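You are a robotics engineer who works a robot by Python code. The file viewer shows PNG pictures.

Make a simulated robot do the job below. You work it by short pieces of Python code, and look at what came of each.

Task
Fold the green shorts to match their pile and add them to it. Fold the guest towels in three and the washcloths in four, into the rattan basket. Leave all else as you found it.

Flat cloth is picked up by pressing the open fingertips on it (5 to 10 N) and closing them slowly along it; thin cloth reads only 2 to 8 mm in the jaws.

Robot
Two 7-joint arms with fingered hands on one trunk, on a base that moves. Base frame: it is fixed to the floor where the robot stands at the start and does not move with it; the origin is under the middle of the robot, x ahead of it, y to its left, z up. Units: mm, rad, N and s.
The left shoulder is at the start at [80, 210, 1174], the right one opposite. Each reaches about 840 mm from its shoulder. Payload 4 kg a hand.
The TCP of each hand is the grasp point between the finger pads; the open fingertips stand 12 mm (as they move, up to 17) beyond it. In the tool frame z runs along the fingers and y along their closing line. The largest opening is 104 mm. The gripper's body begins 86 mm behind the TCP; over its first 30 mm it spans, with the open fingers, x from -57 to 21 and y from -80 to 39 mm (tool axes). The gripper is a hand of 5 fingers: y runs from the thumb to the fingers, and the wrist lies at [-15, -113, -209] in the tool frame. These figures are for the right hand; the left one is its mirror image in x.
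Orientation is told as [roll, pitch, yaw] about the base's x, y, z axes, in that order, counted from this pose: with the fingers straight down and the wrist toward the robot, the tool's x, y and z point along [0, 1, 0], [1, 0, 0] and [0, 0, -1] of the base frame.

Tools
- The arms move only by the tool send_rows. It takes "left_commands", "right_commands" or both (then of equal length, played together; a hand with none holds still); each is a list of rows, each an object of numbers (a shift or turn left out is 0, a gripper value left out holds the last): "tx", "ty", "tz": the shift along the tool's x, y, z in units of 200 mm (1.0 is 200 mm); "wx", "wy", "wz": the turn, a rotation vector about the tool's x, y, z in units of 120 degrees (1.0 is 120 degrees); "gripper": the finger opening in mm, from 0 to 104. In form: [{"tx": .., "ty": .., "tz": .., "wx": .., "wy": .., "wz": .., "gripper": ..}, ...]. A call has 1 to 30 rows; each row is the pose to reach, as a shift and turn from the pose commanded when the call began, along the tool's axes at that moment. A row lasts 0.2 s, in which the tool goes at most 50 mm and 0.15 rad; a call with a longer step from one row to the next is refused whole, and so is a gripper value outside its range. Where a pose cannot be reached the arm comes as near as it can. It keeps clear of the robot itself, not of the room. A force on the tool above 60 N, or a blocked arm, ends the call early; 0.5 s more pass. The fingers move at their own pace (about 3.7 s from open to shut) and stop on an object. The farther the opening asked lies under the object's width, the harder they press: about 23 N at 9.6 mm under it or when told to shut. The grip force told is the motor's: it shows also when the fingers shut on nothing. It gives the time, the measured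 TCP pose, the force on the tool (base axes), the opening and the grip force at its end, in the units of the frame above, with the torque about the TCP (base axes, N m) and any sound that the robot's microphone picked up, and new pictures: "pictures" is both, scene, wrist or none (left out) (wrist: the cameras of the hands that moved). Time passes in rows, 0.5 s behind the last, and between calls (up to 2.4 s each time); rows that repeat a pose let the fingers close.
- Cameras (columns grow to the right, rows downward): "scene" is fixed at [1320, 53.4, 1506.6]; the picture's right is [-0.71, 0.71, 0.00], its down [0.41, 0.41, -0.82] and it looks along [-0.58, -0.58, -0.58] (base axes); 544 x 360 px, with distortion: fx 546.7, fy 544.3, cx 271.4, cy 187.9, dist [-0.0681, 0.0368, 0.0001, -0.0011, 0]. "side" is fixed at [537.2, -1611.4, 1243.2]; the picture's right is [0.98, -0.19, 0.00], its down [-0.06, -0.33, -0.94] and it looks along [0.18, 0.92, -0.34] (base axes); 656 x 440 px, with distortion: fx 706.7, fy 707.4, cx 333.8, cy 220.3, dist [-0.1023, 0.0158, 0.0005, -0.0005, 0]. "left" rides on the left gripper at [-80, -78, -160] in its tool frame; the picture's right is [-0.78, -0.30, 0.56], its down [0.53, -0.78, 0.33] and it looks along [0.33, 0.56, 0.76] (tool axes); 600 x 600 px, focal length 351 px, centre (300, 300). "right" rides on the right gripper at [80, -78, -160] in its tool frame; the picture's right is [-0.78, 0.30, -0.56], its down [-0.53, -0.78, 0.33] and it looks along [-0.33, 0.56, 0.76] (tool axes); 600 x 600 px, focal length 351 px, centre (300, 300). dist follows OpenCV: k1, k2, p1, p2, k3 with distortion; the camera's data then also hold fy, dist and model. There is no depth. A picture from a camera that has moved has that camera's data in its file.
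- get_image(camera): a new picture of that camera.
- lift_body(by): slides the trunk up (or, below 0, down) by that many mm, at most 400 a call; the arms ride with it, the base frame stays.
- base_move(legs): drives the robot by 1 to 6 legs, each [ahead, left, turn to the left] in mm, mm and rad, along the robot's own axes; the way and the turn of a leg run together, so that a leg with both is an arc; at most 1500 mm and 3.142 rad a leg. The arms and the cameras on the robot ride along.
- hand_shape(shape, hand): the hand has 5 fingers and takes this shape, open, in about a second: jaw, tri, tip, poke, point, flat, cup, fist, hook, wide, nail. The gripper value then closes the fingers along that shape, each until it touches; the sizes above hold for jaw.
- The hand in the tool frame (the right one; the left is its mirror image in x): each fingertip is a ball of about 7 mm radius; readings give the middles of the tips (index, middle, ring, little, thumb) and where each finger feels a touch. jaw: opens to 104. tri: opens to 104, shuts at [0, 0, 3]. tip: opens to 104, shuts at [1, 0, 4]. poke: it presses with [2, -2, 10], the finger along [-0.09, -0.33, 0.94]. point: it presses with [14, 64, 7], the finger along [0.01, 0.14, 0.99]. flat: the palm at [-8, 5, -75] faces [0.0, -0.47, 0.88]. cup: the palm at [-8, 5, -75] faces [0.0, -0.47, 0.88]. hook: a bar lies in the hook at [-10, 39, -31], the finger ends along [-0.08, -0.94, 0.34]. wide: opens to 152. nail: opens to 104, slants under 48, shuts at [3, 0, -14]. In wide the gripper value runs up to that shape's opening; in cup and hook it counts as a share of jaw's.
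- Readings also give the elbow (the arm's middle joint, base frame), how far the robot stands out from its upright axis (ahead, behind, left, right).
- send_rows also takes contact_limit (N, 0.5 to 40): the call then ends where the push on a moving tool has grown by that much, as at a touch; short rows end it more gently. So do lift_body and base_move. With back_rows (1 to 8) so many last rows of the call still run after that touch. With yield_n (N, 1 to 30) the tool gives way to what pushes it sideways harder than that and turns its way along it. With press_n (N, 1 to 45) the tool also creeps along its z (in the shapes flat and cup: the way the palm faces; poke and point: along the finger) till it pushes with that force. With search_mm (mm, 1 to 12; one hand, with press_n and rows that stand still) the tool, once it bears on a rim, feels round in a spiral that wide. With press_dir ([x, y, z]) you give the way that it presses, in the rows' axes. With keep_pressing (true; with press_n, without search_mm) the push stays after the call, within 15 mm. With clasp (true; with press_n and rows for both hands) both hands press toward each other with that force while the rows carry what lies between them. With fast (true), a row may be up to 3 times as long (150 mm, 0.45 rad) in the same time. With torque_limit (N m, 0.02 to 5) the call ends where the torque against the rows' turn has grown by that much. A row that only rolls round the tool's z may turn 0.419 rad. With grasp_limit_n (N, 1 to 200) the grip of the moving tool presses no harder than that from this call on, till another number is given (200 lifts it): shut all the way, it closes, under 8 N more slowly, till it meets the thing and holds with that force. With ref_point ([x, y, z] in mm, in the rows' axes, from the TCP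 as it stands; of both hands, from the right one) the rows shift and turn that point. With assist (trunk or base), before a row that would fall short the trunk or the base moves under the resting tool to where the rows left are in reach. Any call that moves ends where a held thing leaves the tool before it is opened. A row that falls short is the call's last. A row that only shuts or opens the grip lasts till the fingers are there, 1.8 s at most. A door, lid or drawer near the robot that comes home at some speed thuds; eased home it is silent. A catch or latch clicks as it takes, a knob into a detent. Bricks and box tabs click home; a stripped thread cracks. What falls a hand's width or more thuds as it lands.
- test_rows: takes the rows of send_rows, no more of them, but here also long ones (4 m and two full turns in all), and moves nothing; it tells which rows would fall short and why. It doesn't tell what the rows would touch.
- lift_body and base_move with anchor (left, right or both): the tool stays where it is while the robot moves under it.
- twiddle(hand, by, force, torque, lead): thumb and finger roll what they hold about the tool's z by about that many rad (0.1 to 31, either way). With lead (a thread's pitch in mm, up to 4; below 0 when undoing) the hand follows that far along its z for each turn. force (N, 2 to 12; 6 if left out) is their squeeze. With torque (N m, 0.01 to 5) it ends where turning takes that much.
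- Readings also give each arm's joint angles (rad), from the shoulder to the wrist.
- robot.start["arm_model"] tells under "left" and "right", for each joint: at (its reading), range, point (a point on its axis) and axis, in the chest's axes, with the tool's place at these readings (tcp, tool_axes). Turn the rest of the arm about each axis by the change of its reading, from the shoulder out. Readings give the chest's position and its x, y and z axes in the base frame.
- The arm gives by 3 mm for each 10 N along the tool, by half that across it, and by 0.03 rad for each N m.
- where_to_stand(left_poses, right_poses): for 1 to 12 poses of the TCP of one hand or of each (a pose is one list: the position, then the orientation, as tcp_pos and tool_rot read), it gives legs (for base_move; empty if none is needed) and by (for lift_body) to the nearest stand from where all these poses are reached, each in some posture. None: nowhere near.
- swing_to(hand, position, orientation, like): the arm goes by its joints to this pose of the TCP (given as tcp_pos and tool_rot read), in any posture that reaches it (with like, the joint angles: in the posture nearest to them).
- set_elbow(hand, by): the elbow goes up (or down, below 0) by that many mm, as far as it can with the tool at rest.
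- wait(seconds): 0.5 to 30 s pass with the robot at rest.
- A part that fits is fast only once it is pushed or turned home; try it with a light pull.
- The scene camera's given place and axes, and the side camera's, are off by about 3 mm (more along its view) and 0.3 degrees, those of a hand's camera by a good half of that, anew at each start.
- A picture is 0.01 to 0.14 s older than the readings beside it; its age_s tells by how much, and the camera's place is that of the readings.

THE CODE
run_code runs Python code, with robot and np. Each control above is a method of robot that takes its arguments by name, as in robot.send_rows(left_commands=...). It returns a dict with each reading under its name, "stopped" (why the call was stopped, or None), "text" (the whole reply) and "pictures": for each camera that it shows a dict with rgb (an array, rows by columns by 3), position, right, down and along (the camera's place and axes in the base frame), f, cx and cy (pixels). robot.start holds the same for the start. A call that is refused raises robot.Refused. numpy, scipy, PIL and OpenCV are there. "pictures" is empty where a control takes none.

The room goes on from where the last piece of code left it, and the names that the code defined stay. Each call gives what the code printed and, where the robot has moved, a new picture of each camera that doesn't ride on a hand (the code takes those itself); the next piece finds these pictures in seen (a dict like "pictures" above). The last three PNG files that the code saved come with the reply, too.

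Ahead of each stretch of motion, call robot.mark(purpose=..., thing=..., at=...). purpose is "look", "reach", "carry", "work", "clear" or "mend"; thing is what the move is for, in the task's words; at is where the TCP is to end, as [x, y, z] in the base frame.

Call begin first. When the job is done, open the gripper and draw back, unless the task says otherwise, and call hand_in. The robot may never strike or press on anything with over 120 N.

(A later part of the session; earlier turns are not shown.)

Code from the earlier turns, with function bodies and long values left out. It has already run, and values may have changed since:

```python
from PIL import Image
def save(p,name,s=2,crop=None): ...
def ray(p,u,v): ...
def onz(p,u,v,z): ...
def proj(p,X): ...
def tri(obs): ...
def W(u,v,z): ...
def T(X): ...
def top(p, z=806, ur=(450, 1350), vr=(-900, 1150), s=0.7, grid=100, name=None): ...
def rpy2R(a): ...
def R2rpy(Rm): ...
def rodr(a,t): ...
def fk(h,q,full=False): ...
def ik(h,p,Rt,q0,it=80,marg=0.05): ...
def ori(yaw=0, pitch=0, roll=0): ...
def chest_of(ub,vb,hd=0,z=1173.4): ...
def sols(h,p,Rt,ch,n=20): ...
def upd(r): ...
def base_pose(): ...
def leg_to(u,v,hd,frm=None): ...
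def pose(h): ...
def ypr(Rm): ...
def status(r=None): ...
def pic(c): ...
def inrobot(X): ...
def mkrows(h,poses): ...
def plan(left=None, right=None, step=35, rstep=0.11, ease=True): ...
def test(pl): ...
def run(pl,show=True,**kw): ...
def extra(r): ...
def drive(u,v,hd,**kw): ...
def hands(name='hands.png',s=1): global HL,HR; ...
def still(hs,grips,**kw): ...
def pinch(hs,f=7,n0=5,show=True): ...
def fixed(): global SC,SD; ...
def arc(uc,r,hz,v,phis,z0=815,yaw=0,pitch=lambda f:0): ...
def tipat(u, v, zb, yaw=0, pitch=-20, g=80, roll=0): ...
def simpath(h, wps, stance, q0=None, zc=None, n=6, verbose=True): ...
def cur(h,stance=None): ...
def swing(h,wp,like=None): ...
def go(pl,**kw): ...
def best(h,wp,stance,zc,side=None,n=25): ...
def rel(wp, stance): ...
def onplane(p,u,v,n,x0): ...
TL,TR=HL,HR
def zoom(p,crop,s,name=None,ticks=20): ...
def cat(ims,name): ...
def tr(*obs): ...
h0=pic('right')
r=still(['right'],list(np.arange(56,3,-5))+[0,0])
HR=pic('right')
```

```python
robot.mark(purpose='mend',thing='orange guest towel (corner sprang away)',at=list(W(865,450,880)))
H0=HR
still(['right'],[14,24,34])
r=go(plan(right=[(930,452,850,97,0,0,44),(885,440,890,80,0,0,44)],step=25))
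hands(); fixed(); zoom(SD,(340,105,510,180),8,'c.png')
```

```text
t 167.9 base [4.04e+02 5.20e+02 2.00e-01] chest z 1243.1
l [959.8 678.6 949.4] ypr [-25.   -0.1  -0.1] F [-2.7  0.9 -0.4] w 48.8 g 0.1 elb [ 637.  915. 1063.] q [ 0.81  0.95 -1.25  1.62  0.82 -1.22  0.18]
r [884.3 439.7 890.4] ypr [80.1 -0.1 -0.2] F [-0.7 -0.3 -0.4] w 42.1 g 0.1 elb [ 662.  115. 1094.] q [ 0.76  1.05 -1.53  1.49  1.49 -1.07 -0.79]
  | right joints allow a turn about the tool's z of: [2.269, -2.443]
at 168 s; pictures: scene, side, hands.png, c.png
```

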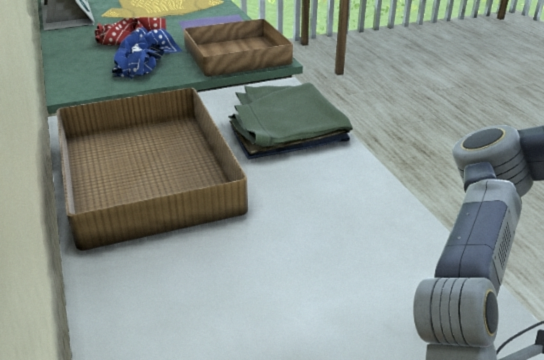

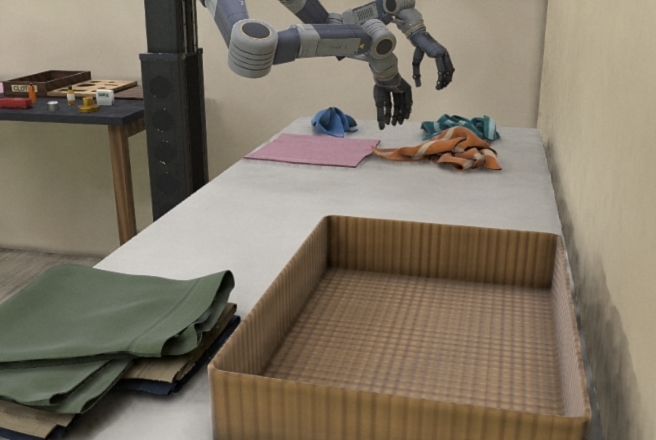

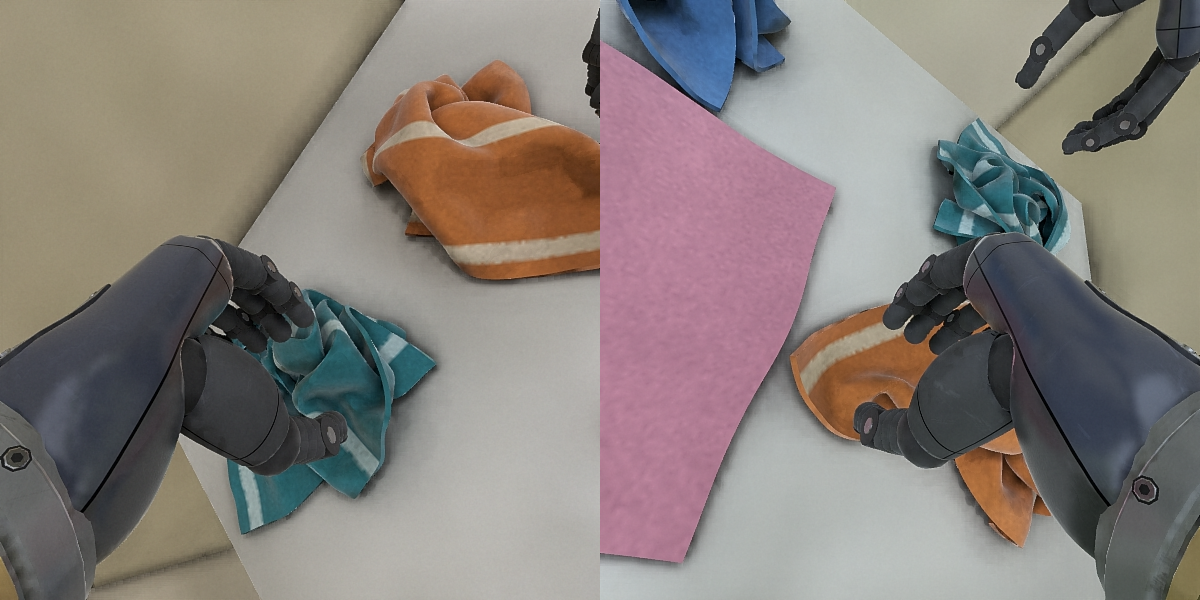

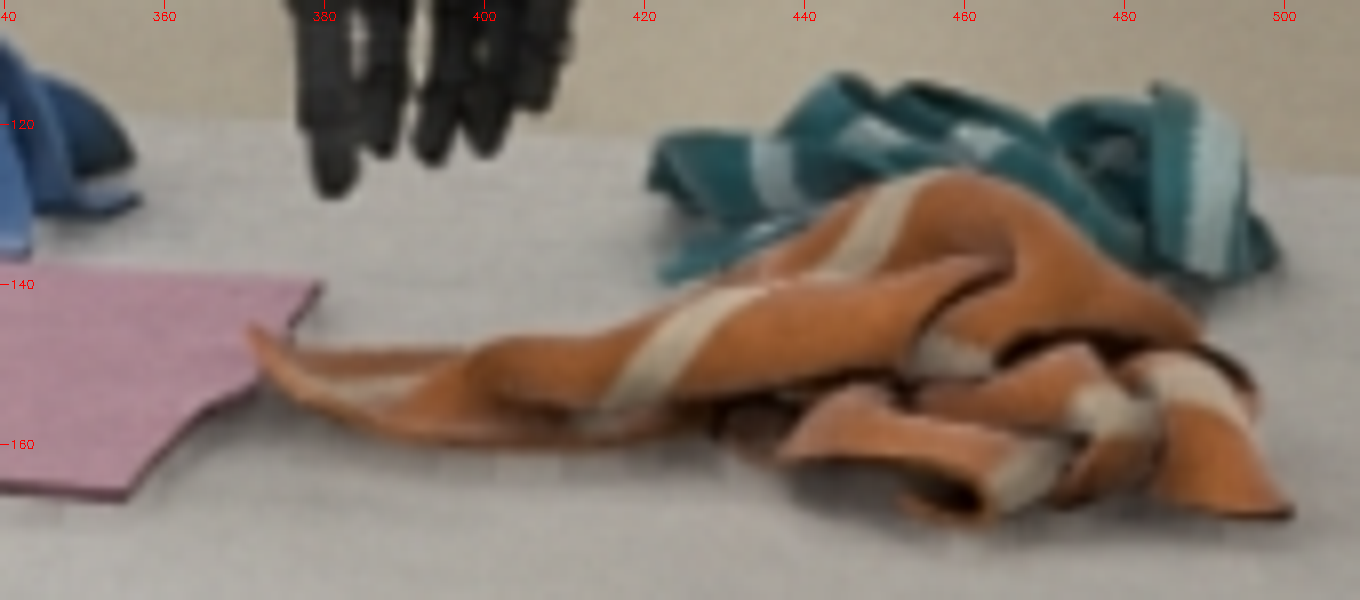

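```python
print('tip',tr((HR,191,357),(SD,371,145.5)))
print('H0',tr((HR,191,357),(H0,163,335)))
print('long edge',tr((HR,232,433),(SD,390,159)), tr((HR,206,403),(SD,379,155)))
cat([zoom(HR,(160,270,330,470),3.5),zoom(H0,(130,240,330,470),3)],'a.png')
Image.fromarray(top(HR,812,(800,1000),(360,560),3,25)).save('t1.png')
```

```text
tip ([845.0, 445.0, 831.0], [0.8, 0.8])
H0 ([873.0, 478.0, 699.0], [6.7, 6.7])
long edge ([897.0, 411.0, 807.0], [3.0, 3.0]) ([869.0, 424.0, 813.0], [1.1, 1.1])
at 168 s; pictures: a.png, t1.png
```

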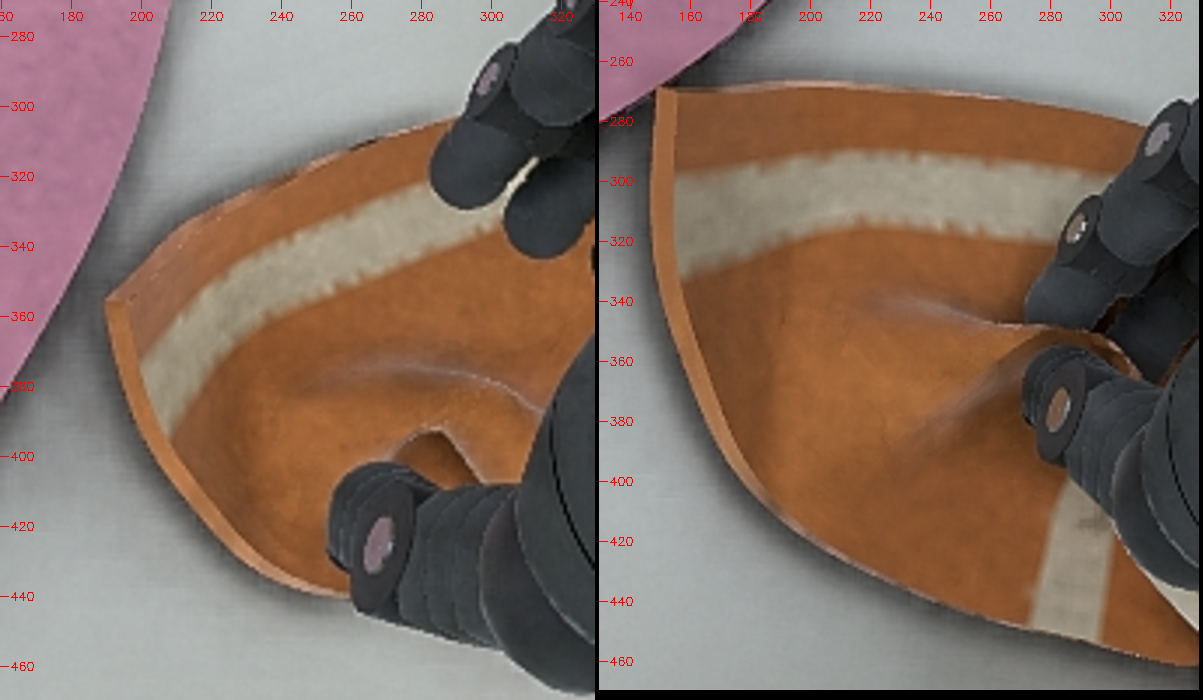

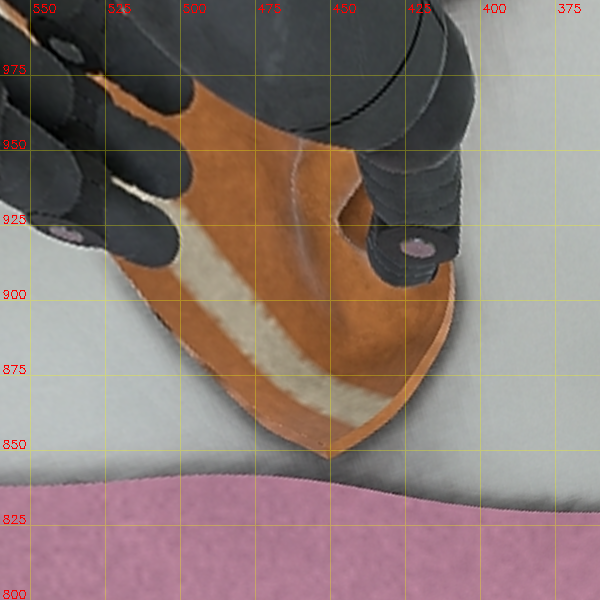

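```python
robot.mark(purpose='reach',thing='orange guest towel (corner)',at=list(W(856,448,825)))
r=go(plan(right=[(850,446,880,35,10,0,36),(846,447,852,6,20,0,34),(856,448,825,6,20,0,30)],step=20,rstep=0.12))
h0=pic('right')
r=still(['right'],[24,18,12,6,0,0]); status(r); extra(r)
HR=pic('right'); cat([zoom(h0,(170,260,400,490),2.8),zoom(HR,(170,260,400,490),2.8)],'a.png')
```

```text
t 171.3 base [4.04e+02 5.20e+02 2.00e-01] chest z 1243.7
l [959.8 678.9 949.2] ypr [-25.   -0.   -0.1] F [-2.6  1.3 -0.2] w 48.8 g 0.1 elb [ 637.  915. 1063.] q [ 0.81  0.94 -1.25  1.62  0.82 -1.22  0.17]
r [855.8 448.4 824.7] ypr [ 5.9 20.   0.2] F [ 0.1 -1.2 -0.6] w 31.6 g 0.2 elb [487. 182. 971.] q [ 1.45  0.39 -2.28  1.81 -0.54 -0.9   1.08]
  | right joints allow a turn about the tool's z of: [2.269, -5.934]
t 174.3 base [4.04e+02 5.20e+02 2.00e-01] chest z 1243.7
l [959.8 678.9 949.3] ypr [-25.   -0.   -0.1] F [-2.6  1.3 -0.3] w 48.8 g 0.1 elb [ 637.  915. 1063.] q [ 0.81  0.95 -1.25  1.62  0.82 -1.22  0.17]
r [855.6 448.4 825. ] ypr [ 5.9 20.   0.2] F [-0.1 -0.9 -0.6] w 6.6 g 22.6 elb [487. 182. 971.] q [ 1.45  0.39 -2.28  1.81 -0.54 -0.9   1.08]
  | left_mean force: [-1.78, 2.23, -0.25]
  | right_mean force: [-0.49, -0.77, -0.64]
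  | right joints allow a turn about the tool's z of: [2.269, -5.934]
at 174 s; pictures: scene, side, a.png
```

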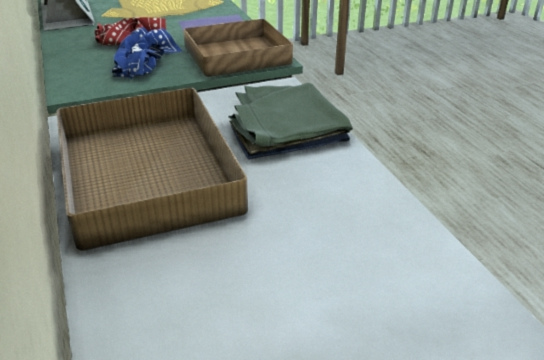

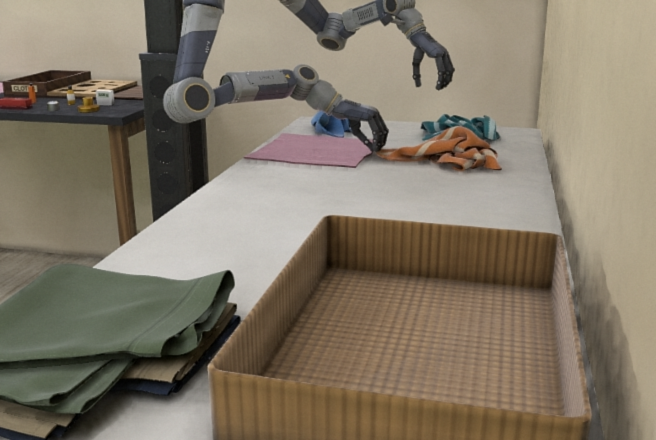

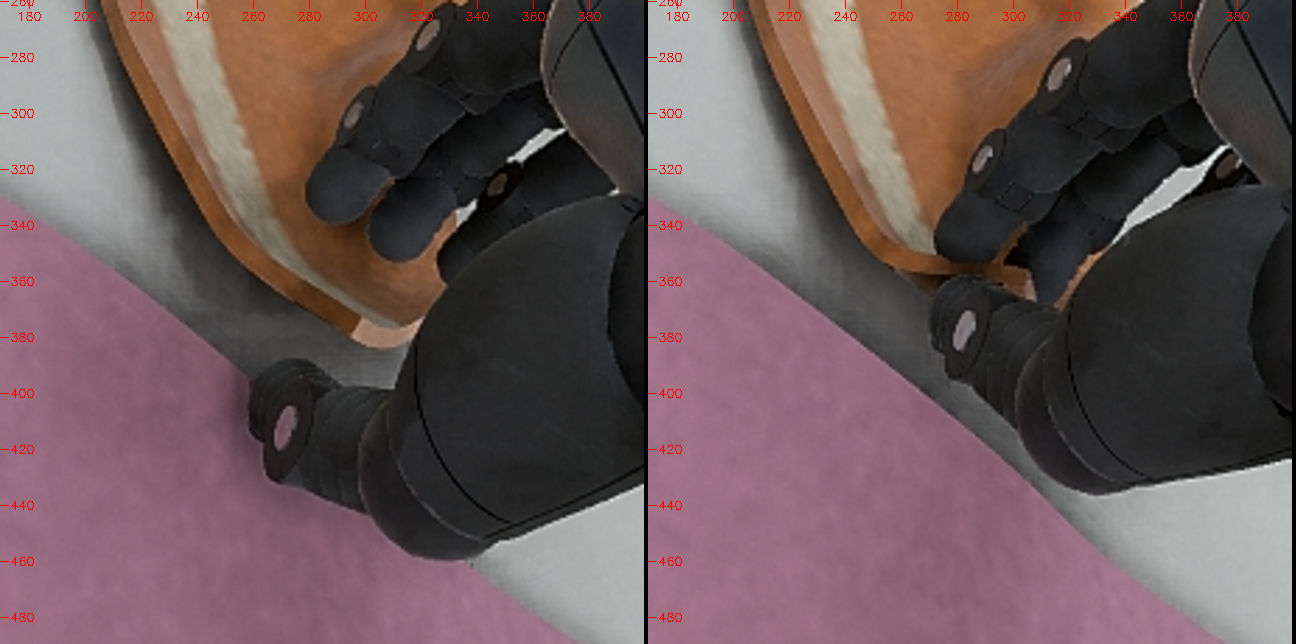

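```python
robot.mark(purpose='work',thing='orange guest towel (uncover second corner)',at=list(W(950,390,980)))
r=go(plan(right=[(875,440,880,6,15,0),(950,390,980,0,5,0)],step=25))
hands(); fixed(); zoom(SD,(340,40,530,180),6,'c.png')
```

```text
t 176.8 base [4.04e+02 5.20e+02 2.00e-01] chest z 1243.6
l [959.8 678.9 949.3] ypr [-25.   -0.   -0.1] F [-2.6  0.9 -0.5] w 48.8 g 0.0 elb [ 637.  915. 1063.] q [ 0.81  0.94 -1.25  1.62  0.82 -1.22  0.17]
r [951.  390.1 980.1] ypr [-0.   5.2  0.2] F [-0.9  0.3  0. ] w 5.1 g 22.7 elb [ 641.  197. 1011.] q [ 0.54  0.72 -1.    1.8   0.24 -1.52  0.62]
  | right joints allow a turn about the tool's z of: [0.873, -3.491]
at 177 s; pictures: scene, side, hands.png, c.png
```

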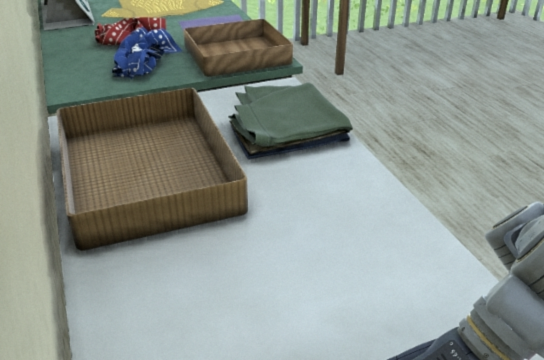

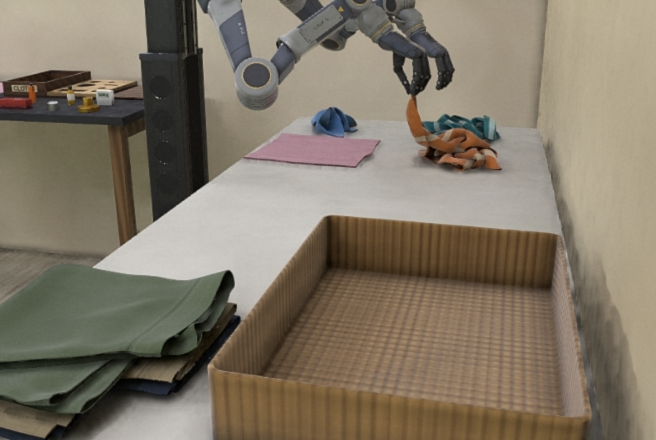

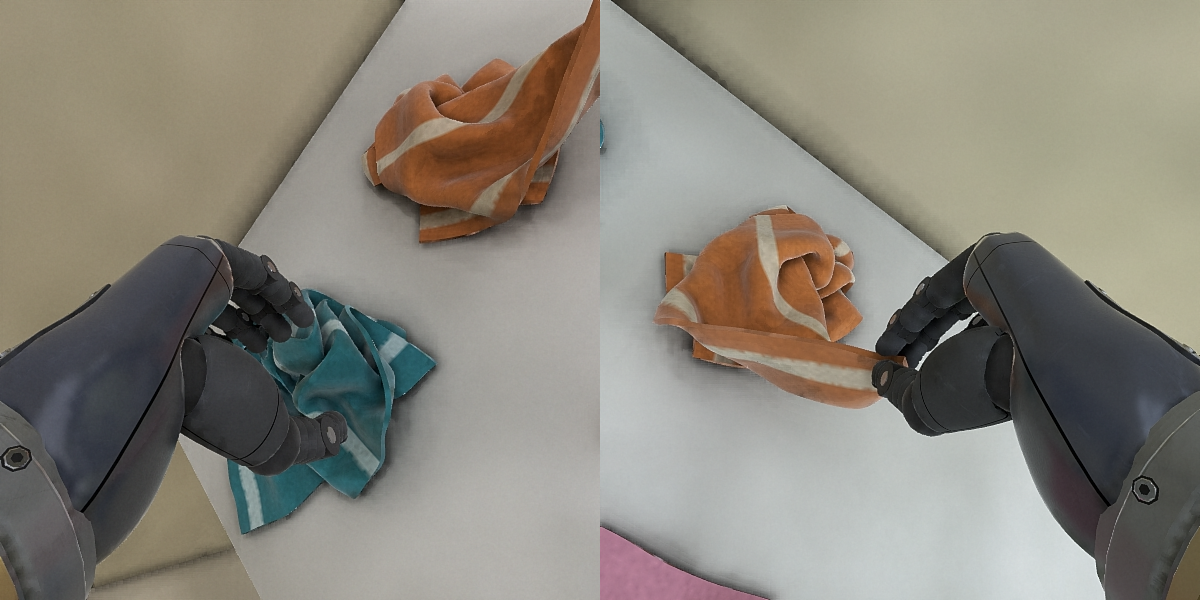

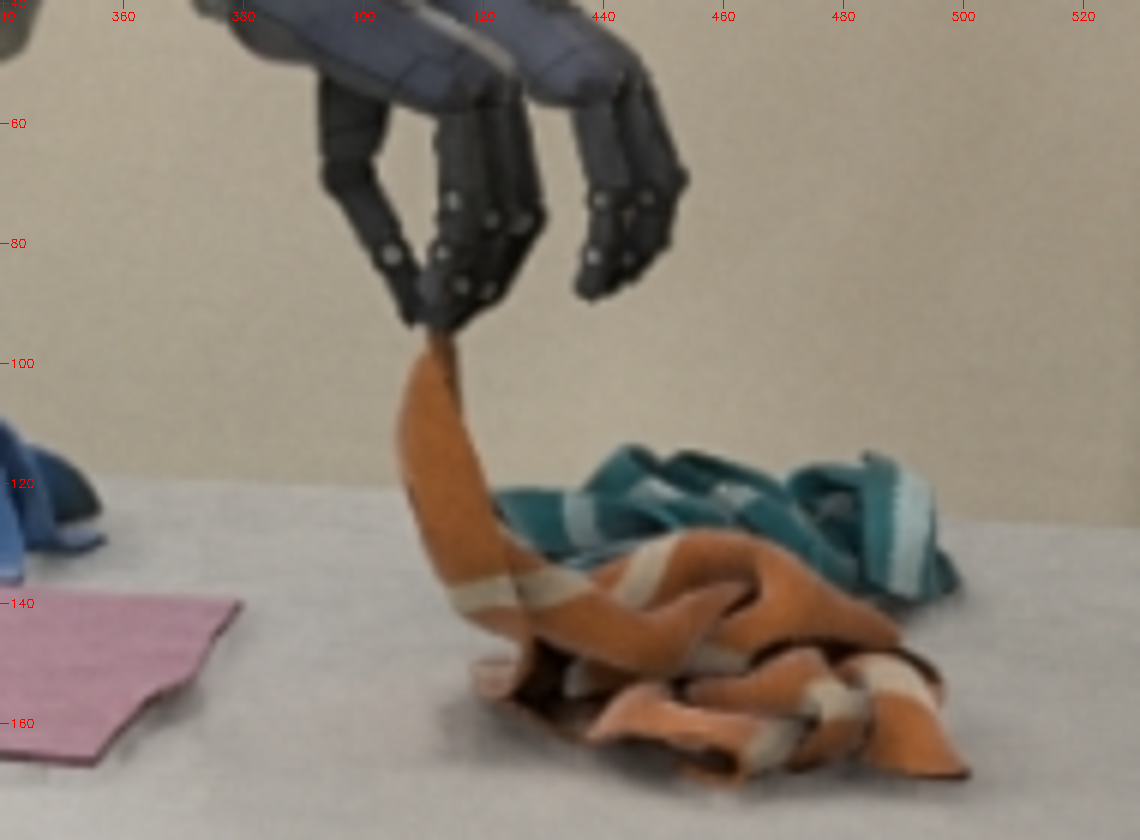

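```python
cat([zoom(HL,(390,110,590,270),3.6),zoom(HR,(40,220,200,390),3.8)],'a.png')
print('B',tr((HL,419.5,242),(HR,66,252)))
print('edge2 end',tr((HL,420,206),(HR,92,255)))
print('other',tr((HL,543,203),(HR,93,358)))
Image.fromarray(np.hstack([top(HL,810,(920,1140),(420,620),3,25),top(HR,810,(920,1140),(420,620),3,25)])).save('t1.png')
```

```text
B ([1031.0, 551.0, 810.0], [1.3, 1.3])
edge2 end ([1031.0, 529.0, 838.0], [3.2, 3.2])
other ([959.0, 481.0, 812.0], [1.1, 1.1])
at 177 s; pictures: a.png, t1.png
```

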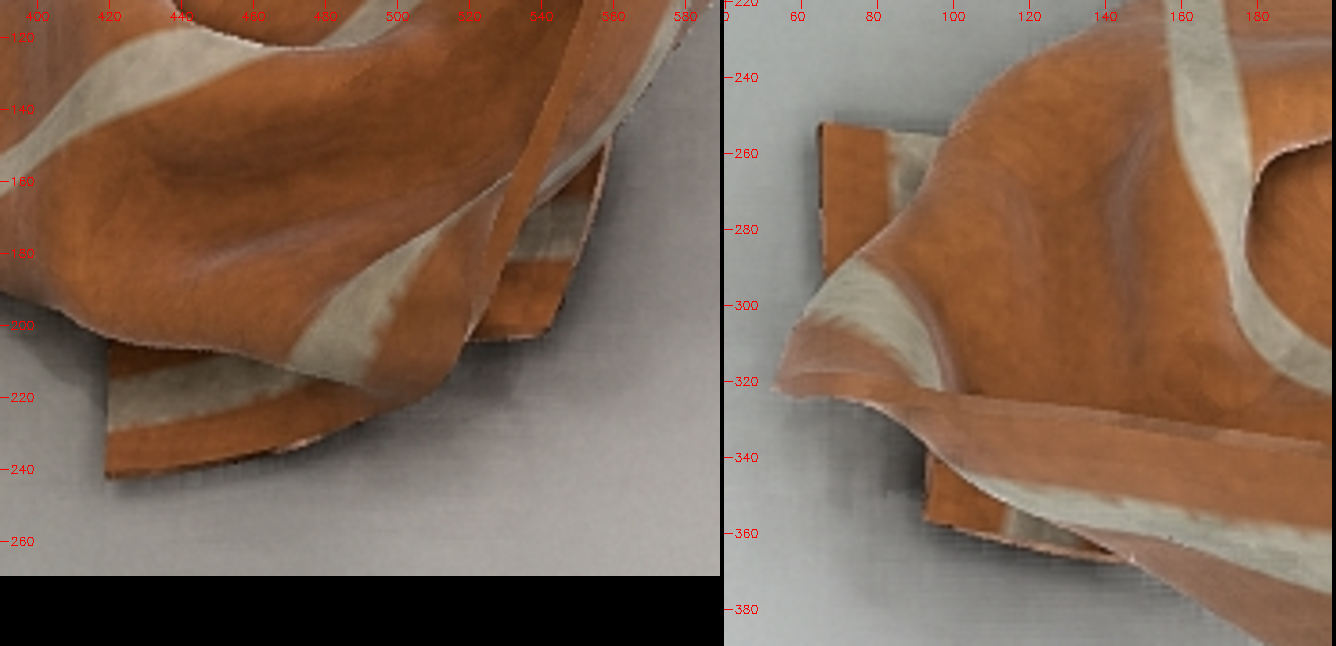

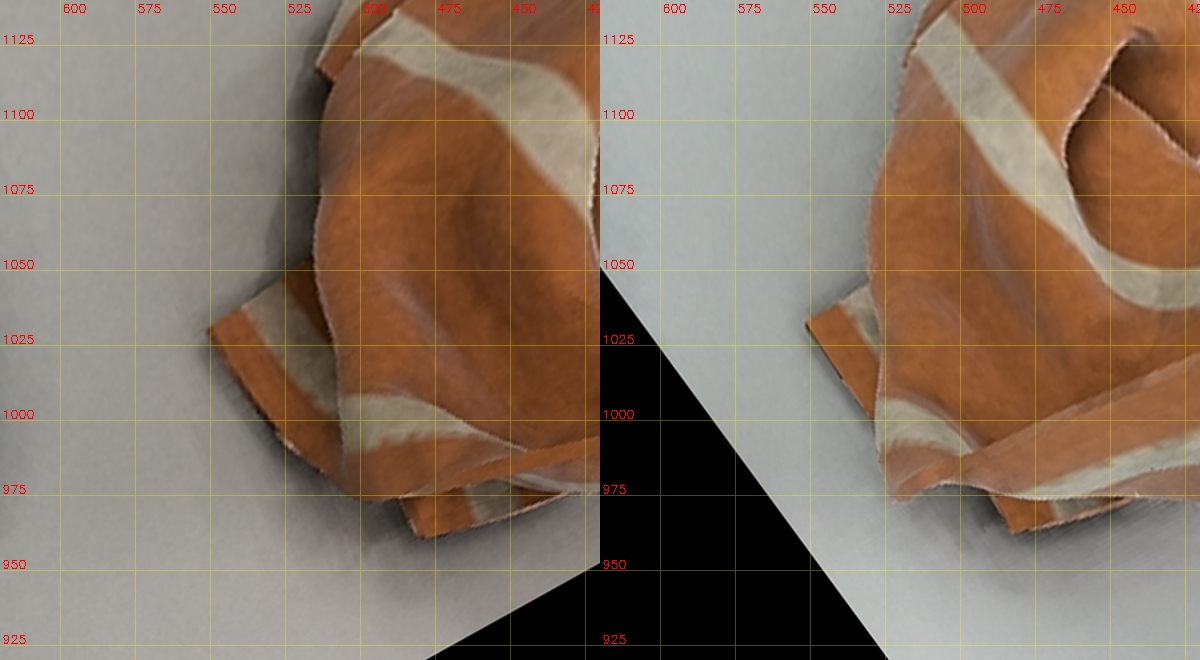

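```python
robot.mark(purpose='reach',thing='orange guest towel (second corner)',at=list(W(1022,535,815)))
r=go(plan(right=[(960,365,1000,0,5,0)],left=[(1015,570,900,-10,0,0,50)],step=25))
hands(); fixed(); 
Image.fromarray(np.hstack([top(HL,810,(920,1140),(420,620),3,25),top(HR,810,(920,1140),(420,620),3,25)])).save('t1.png')
```

```text
t 179.0 base [4.04e+02 5.20e+02 2.00e-01] chest z 1243.8
l [1015.   569.8  900.1] ypr [-10.2   0.1  -0. ] F [-2.6  2.5 -2.1] w 48.8 g 0.0 elb [ 707.  829. 1067.] q [ 0.35  0.96 -1.23  1.29  0.49 -1.15  0.69]
r [960.3 364.7 999.5] ypr [0.1 4.8 0. ] F [-0.2 -0.2 -1. ] w 5.1 g 22.7 elb [ 647.  187. 1021.] q [ 0.57  0.77 -0.94  1.79  0.31 -1.55  0.55]
  | left joints allow a turn about the tool's z of: [1.745, -1.745]
  | right joints allow a turn about the tool's z of: [0.873, -3.491]
at 179 s; pictures: scene, side, hands.png, t1.png
```

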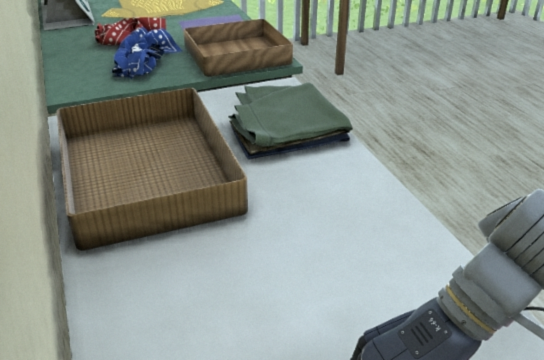

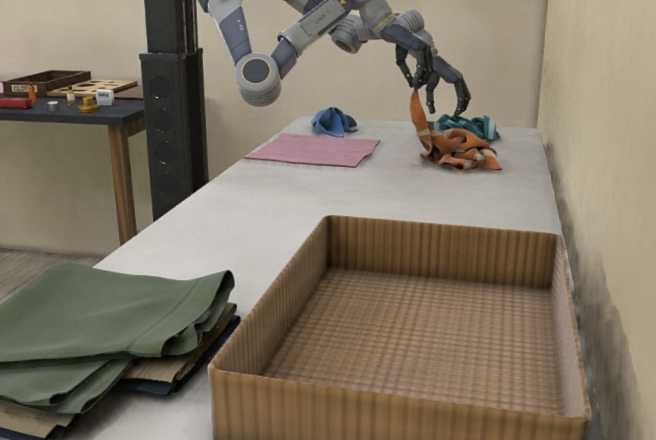

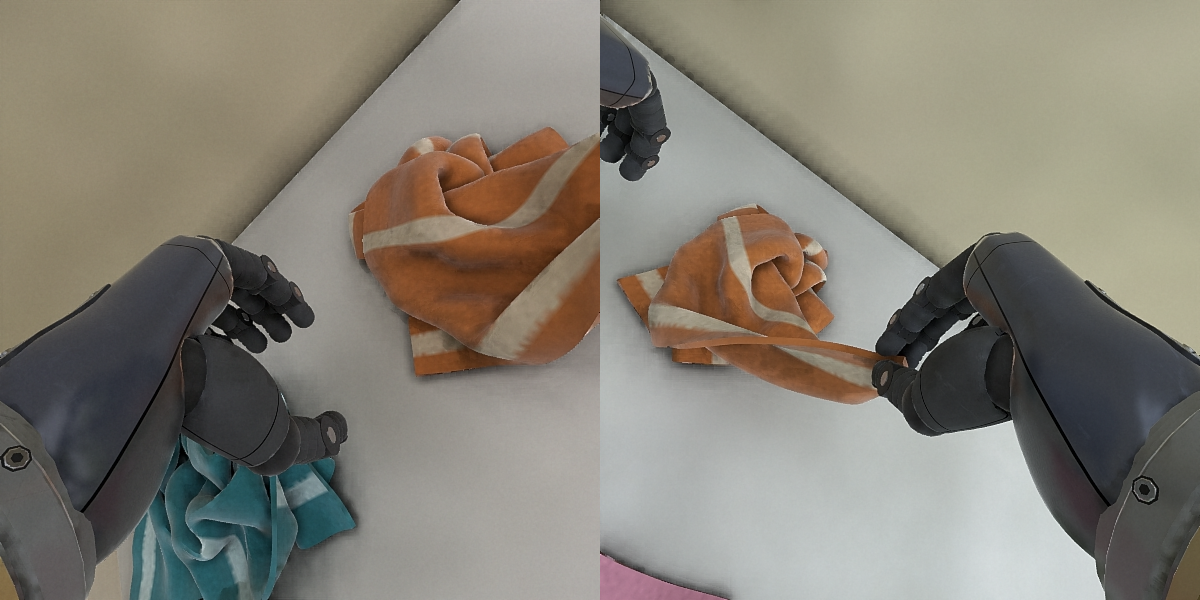

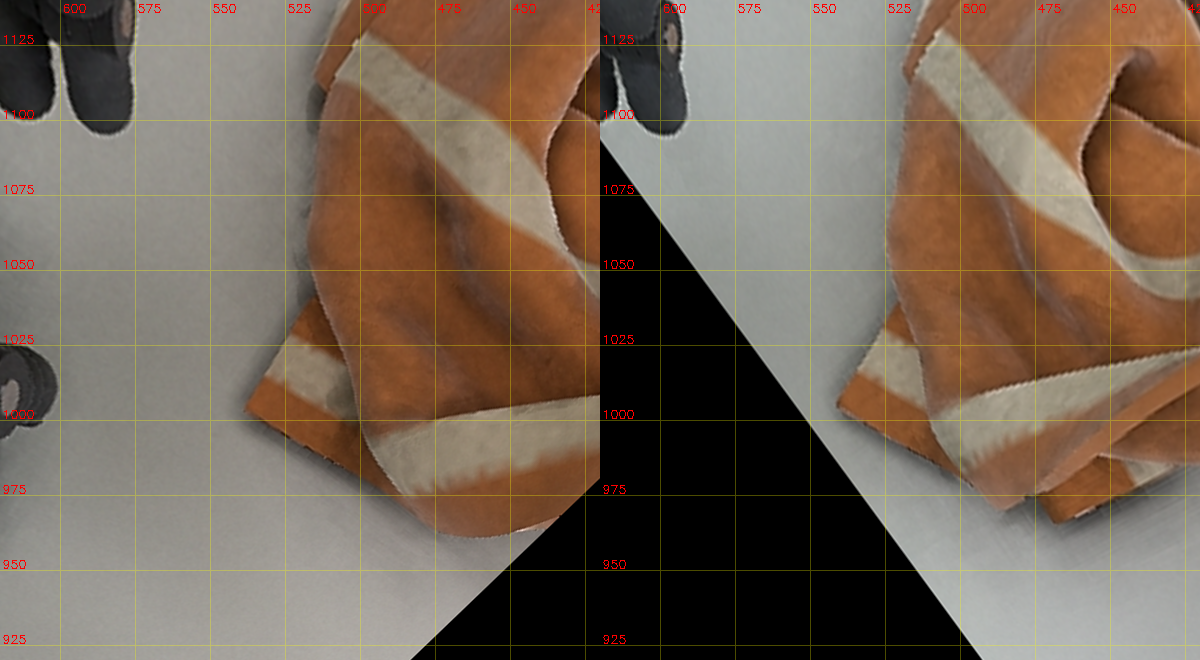

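```python
print('B',tr((HL,415.5,374),(HR,17,280)))
r=go(plan(left=[(1006,528,850,13,0,0,30),(1007,521,825,13,0,0,30),(1007.5,518,818,13,0,0,30)],step=22,rstep=0.1))
h0=pic('left')
pinch(['left'],f=6,n0=4)
HL=pic('left'); cat([zoom(h0,(200,260,430,490),2.8),zoom(HL,(200,260,430,490),2.8)],'a.png')
```

```text
B ([999.0, 536.0, 826.0], [0.5, 0.5])
t 181.0 base [4.04e+02 5.20e+02 2.00e-01] chest z 1243.4
l [1007.7  518.3  817.6] ypr [12.9 -0.1  0.2] F [-1.7  1.2 -1.4] w 30.0 g 0.0 elb [ 714.  750. 1050.] q [ 0.01  0.89 -1.21  0.99  0.21 -1.21  1.27]
r [960.1 364.6 999.3] ypr [0.1 4.8 0. ] F [-0.3 -0.5 -0.6] w 5.1 g 23.0 elb [ 649.  183. 1023.] q [ 0.58  0.78 -0.96  1.79  0.32 -1.55  0.56]
  | left joints allow a turn about the tool's z of: [1.92, -0.873]
pressed [([1008.7, 517.8, 812.3], 5.5)] None
t 184.6 base [4.04e+02 5.20e+02 2.00e-01] chest z 1243.5
l [1009.5  518.2  812.3] ypr [12.9  0.5  0. ] F [-1.2  1.1  6.7] w 7.4 g 23.3 elb [ 713.  748. 1049.] q [ 0.    0.89 -1.21  0.96  0.19 -1.18  1.28]
r [959.8 364.7 999.6] ypr [0.1 4.8 0. ] F [-0.4 -0.3 -0.5] w 5.1 g 22.8 elb [ 649.  183. 1023.] q [ 0.58  0.78 -0.96  1.79  0.32 -1.55  0.56]
  | left_mean force: [-0.53, 0.86, 5.88]
  | right_mean force: [-0.52, -0.22, -0.48]
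  | left joints allow a turn about the tool's z of: [1.745, -0.873]
at 185 s; pictures: scene, side, a.png
```

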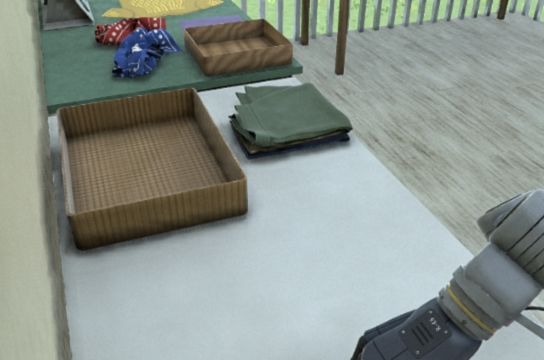

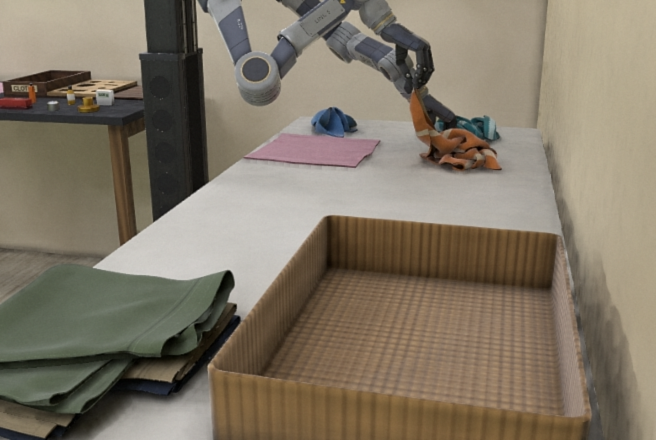

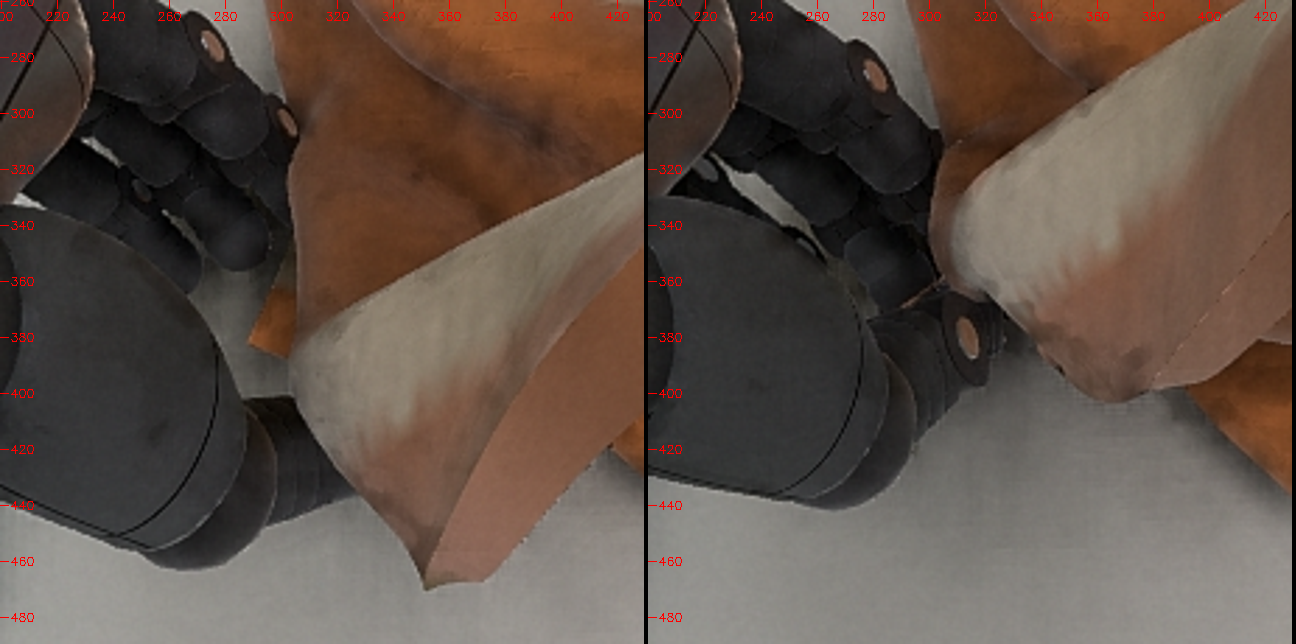

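```python
robot.mark(purpose='work',thing='orange guest towel (lift and spread)',at=list(W(950,600,1380)))
r=go(plan(left=[(1005,540,850,10,0,0),(965,590,1000,0,0,0)],right=[(960,365,1005,0,4,0),(955,360,1020,0,0,0)],step=25))
hands(); fixed(); zoom(SD,(340,20,530,180),5,'c.png')
```

```text
t 187.1 base [4.04e+02 5.20e+02 2.00e-01] chest z 1244.1
l [964.5 589.5 995.7] ypr [ 0.4 -0.5 -0. ] F [-1.7  1.8 -1.8] w 3.9 g 23.5 elb [ 712.  839. 1081.] q [ 0.38  1.02 -1.13  1.61  0.47 -1.58  0.88]
r [ 955.6  359.7 1019.7] ypr [-0.2 -0.2 -0.1] F [-0.5  0.2 -1. ] w 5.1 g 22.9 elb [ 671.  181. 1043.] q [ 0.54  0.88 -0.89  1.75  0.43 -1.68  0.56]
  | left joints allow a turn about the tool's z of: [2.618, -2.094]
  | right joints allow a turn about the tool's z of: [0.698, -2.618]
at 188 s; pictures: scene, side, hands.png, c.png
```

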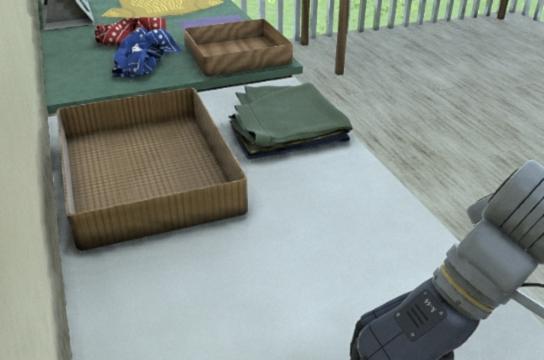

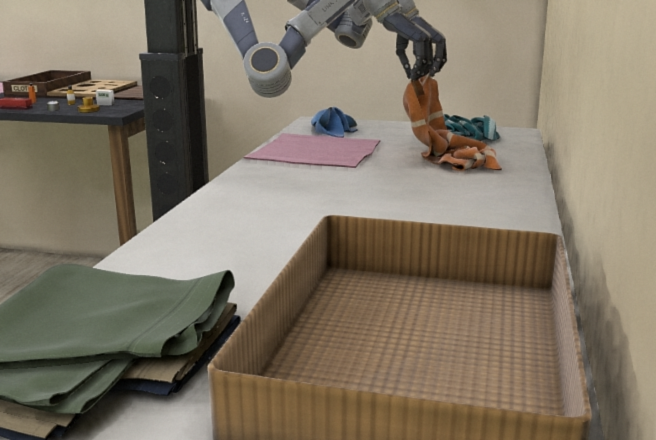

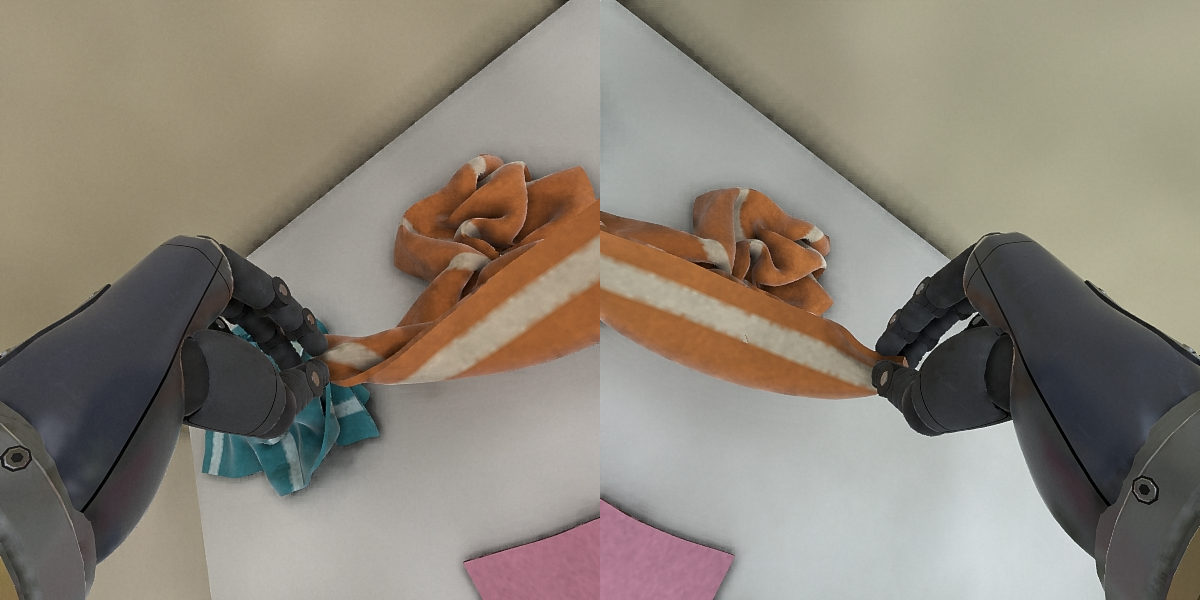

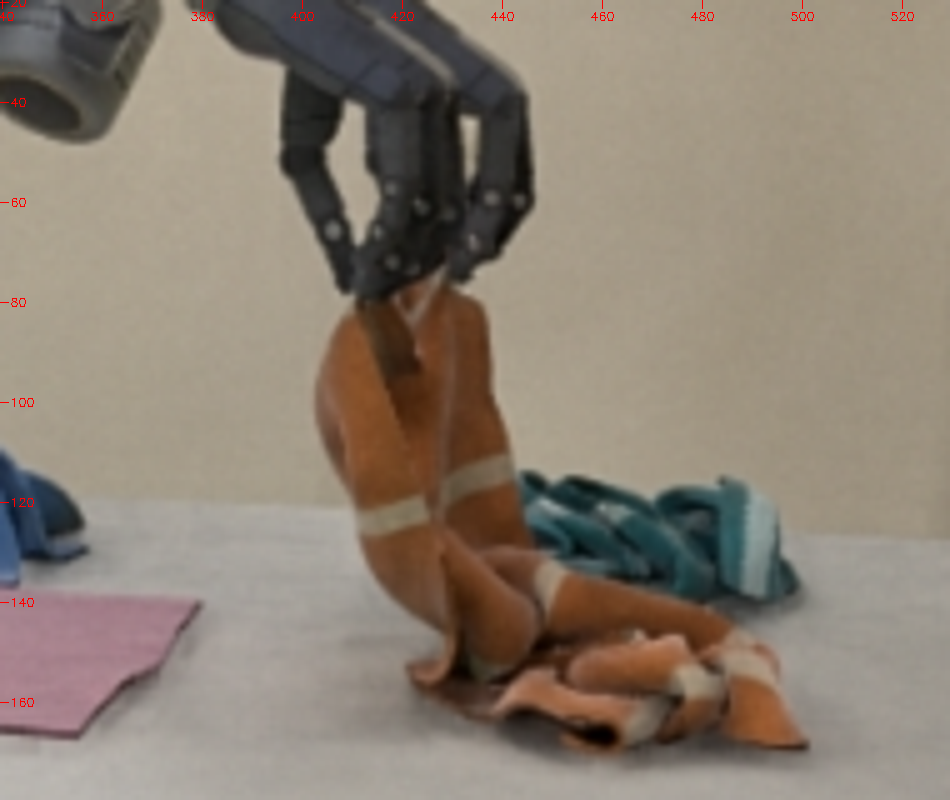

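```python
r=go(plan(left=[(975,598,1165,0,15,0)],right=[(975,342,1165,0,15,0)],step=30))
r=upd(robot.lift_body(by=215)); status(r)
hands(s=0.8); fixed(); zoom(SD,(340,0,530,180),5,'c.png')
```

```text
t 189.9 base [4.04e+02 5.20e+02 2.00e-01] chest z 1243.6
l [ 975.1  597.8 1165. ] ypr [ 0.1 14.6 -0. ] F [ 0.1  0.6 -1. ] w 3.1 g 23.0 elb [ 749.  844. 1157.] q [ 0.35  1.32 -0.94  1.74  0.52 -1.74  0.87]
r [ 974.3  342.  1165.2] ypr [ 0.1 14.9  0.1] F [-0.8 -0.2  0.7] w 4.7 g 23.1 elb [ 712.  166. 1104.] q [ 0.52  1.14 -0.72  1.83  0.5  -1.74  0.55]
  | left joints allow a turn about the tool's z of: [2.793, -1.571]
  | right joints allow a turn about the tool's z of: [0.524, -2.793]
t 193.1 base [4.04e+02 5.20e+02 2.00e-01] chest z 1458.4
l [ 975.7  598.1 1378.9] ypr [ 0.1 14.6 -0. ] F [-0.1  0.9  0.1] w 3.1 g 23.1 elb [ 749.  845. 1372.] q [ 0.36  1.32 -0.95  1.74  0.53 -1.74  0.88]
r [ 975.2  342.1 1378.9] ypr [ 0.1 14.8  0.1] F [-0.8  0.2 -0.6] w 4.7 g 22.4 elb [ 712.  165. 1319.] q [ 0.52  1.14 -0.72  1.83  0.5  -1.74  0.56]
at 194 s; pictures: scene, side, hands.png, c.png
```

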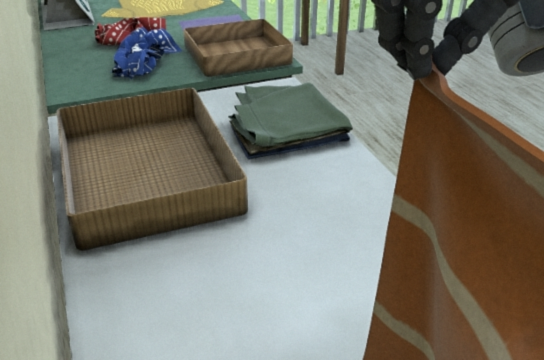

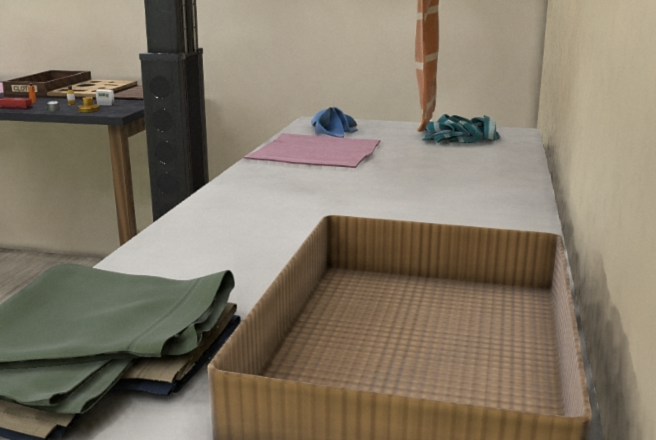

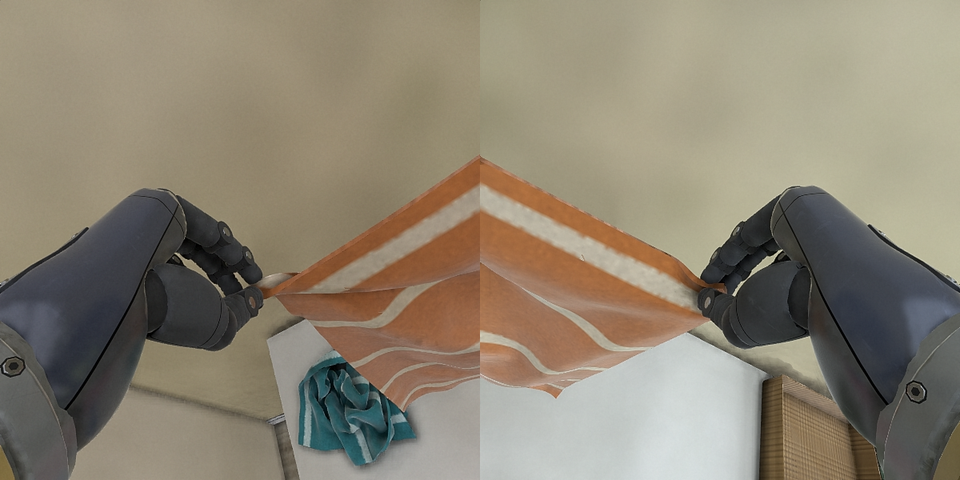

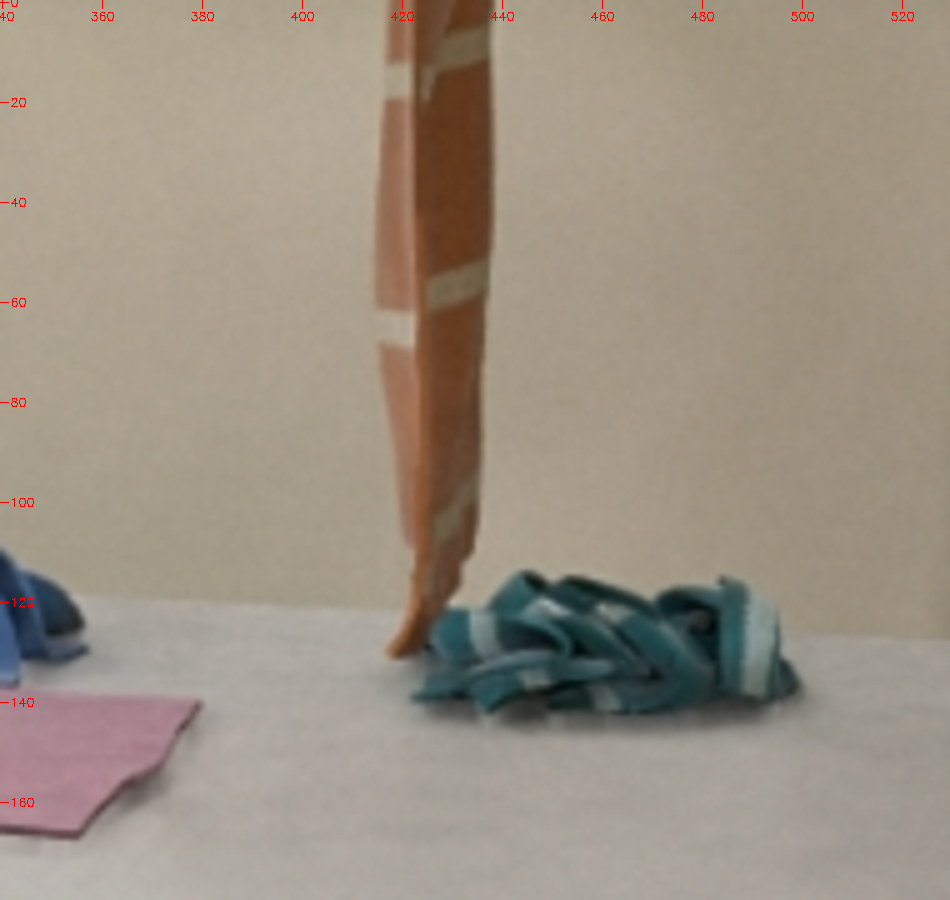

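```python
robot.mark(purpose='work',thing='orange guest towel (lay flat)',at=list(W(800,170,1030)))
drive(400,90,0)
def both(path,vl,vr,yl=0,yr=0,g=None,**kw):
    gg=() if g is None else (g,)
    return plan(left=[(u,vl,z,yl,p,0)+gg for u,z,p in path],right=[(u,vr,z,yr,p,0)+gg for u,z,p in path],**kw)
VL,VR=169,-89
r=go(both([(1100,1365,22),(1175,1335,26)],VL,VR,step=25))
hands(s=0.8); fixed(); 
```

```text
t 196.6 base [400.2  87.8   0.7] chest z 1458.4
l [ 973.7  174.6 1379.6] ypr [ 0.7 15.  -0.2] F [-0.8  0.5 -2.1] w 3.1 g 22.8 elb [ 745.  417. 1371.] q [ 0.36  1.31 -0.95  1.75  0.52 -1.74  0.88]
r [ 975.1  -81.3 1380. ] ypr [ 0.6 14.8 -0.1] F [-0.1 -0.8 -0.8] w 4.7 g 22.8 elb [ 714. -264. 1320.] q [ 0.52  1.14 -0.72  1.83  0.51 -1.74  0.56]
t 199.8 base [400.3  87.4   0.7] chest z 1458.8
l [1174.5  167.3 1334.9] ypr [-0.  25.9  0.3] F [ 0.4  1.2 -2.2] w 3.1 g 23.4 elb [ 763.  367. 1373.] q [ 0.17  1.32 -0.99  1.    0.32 -1.01  0.75]
r [1175.1  -90.5 1334.6] ypr [-0.  25.9  0. ] F [-1.7 -0.7 -2. ] w 4.7 g 23.0 elb [ 740. -224. 1331.] q [ 0.34  1.18 -0.75  1.11  0.34 -1.    0.44]
  | left joints allow a turn about the tool's z of: [1.396, -1.222]
  | right joints allow a turn about the tool's z of: [1.571, -1.396]
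at 200 s; pictures: scene, side, hands.png
```

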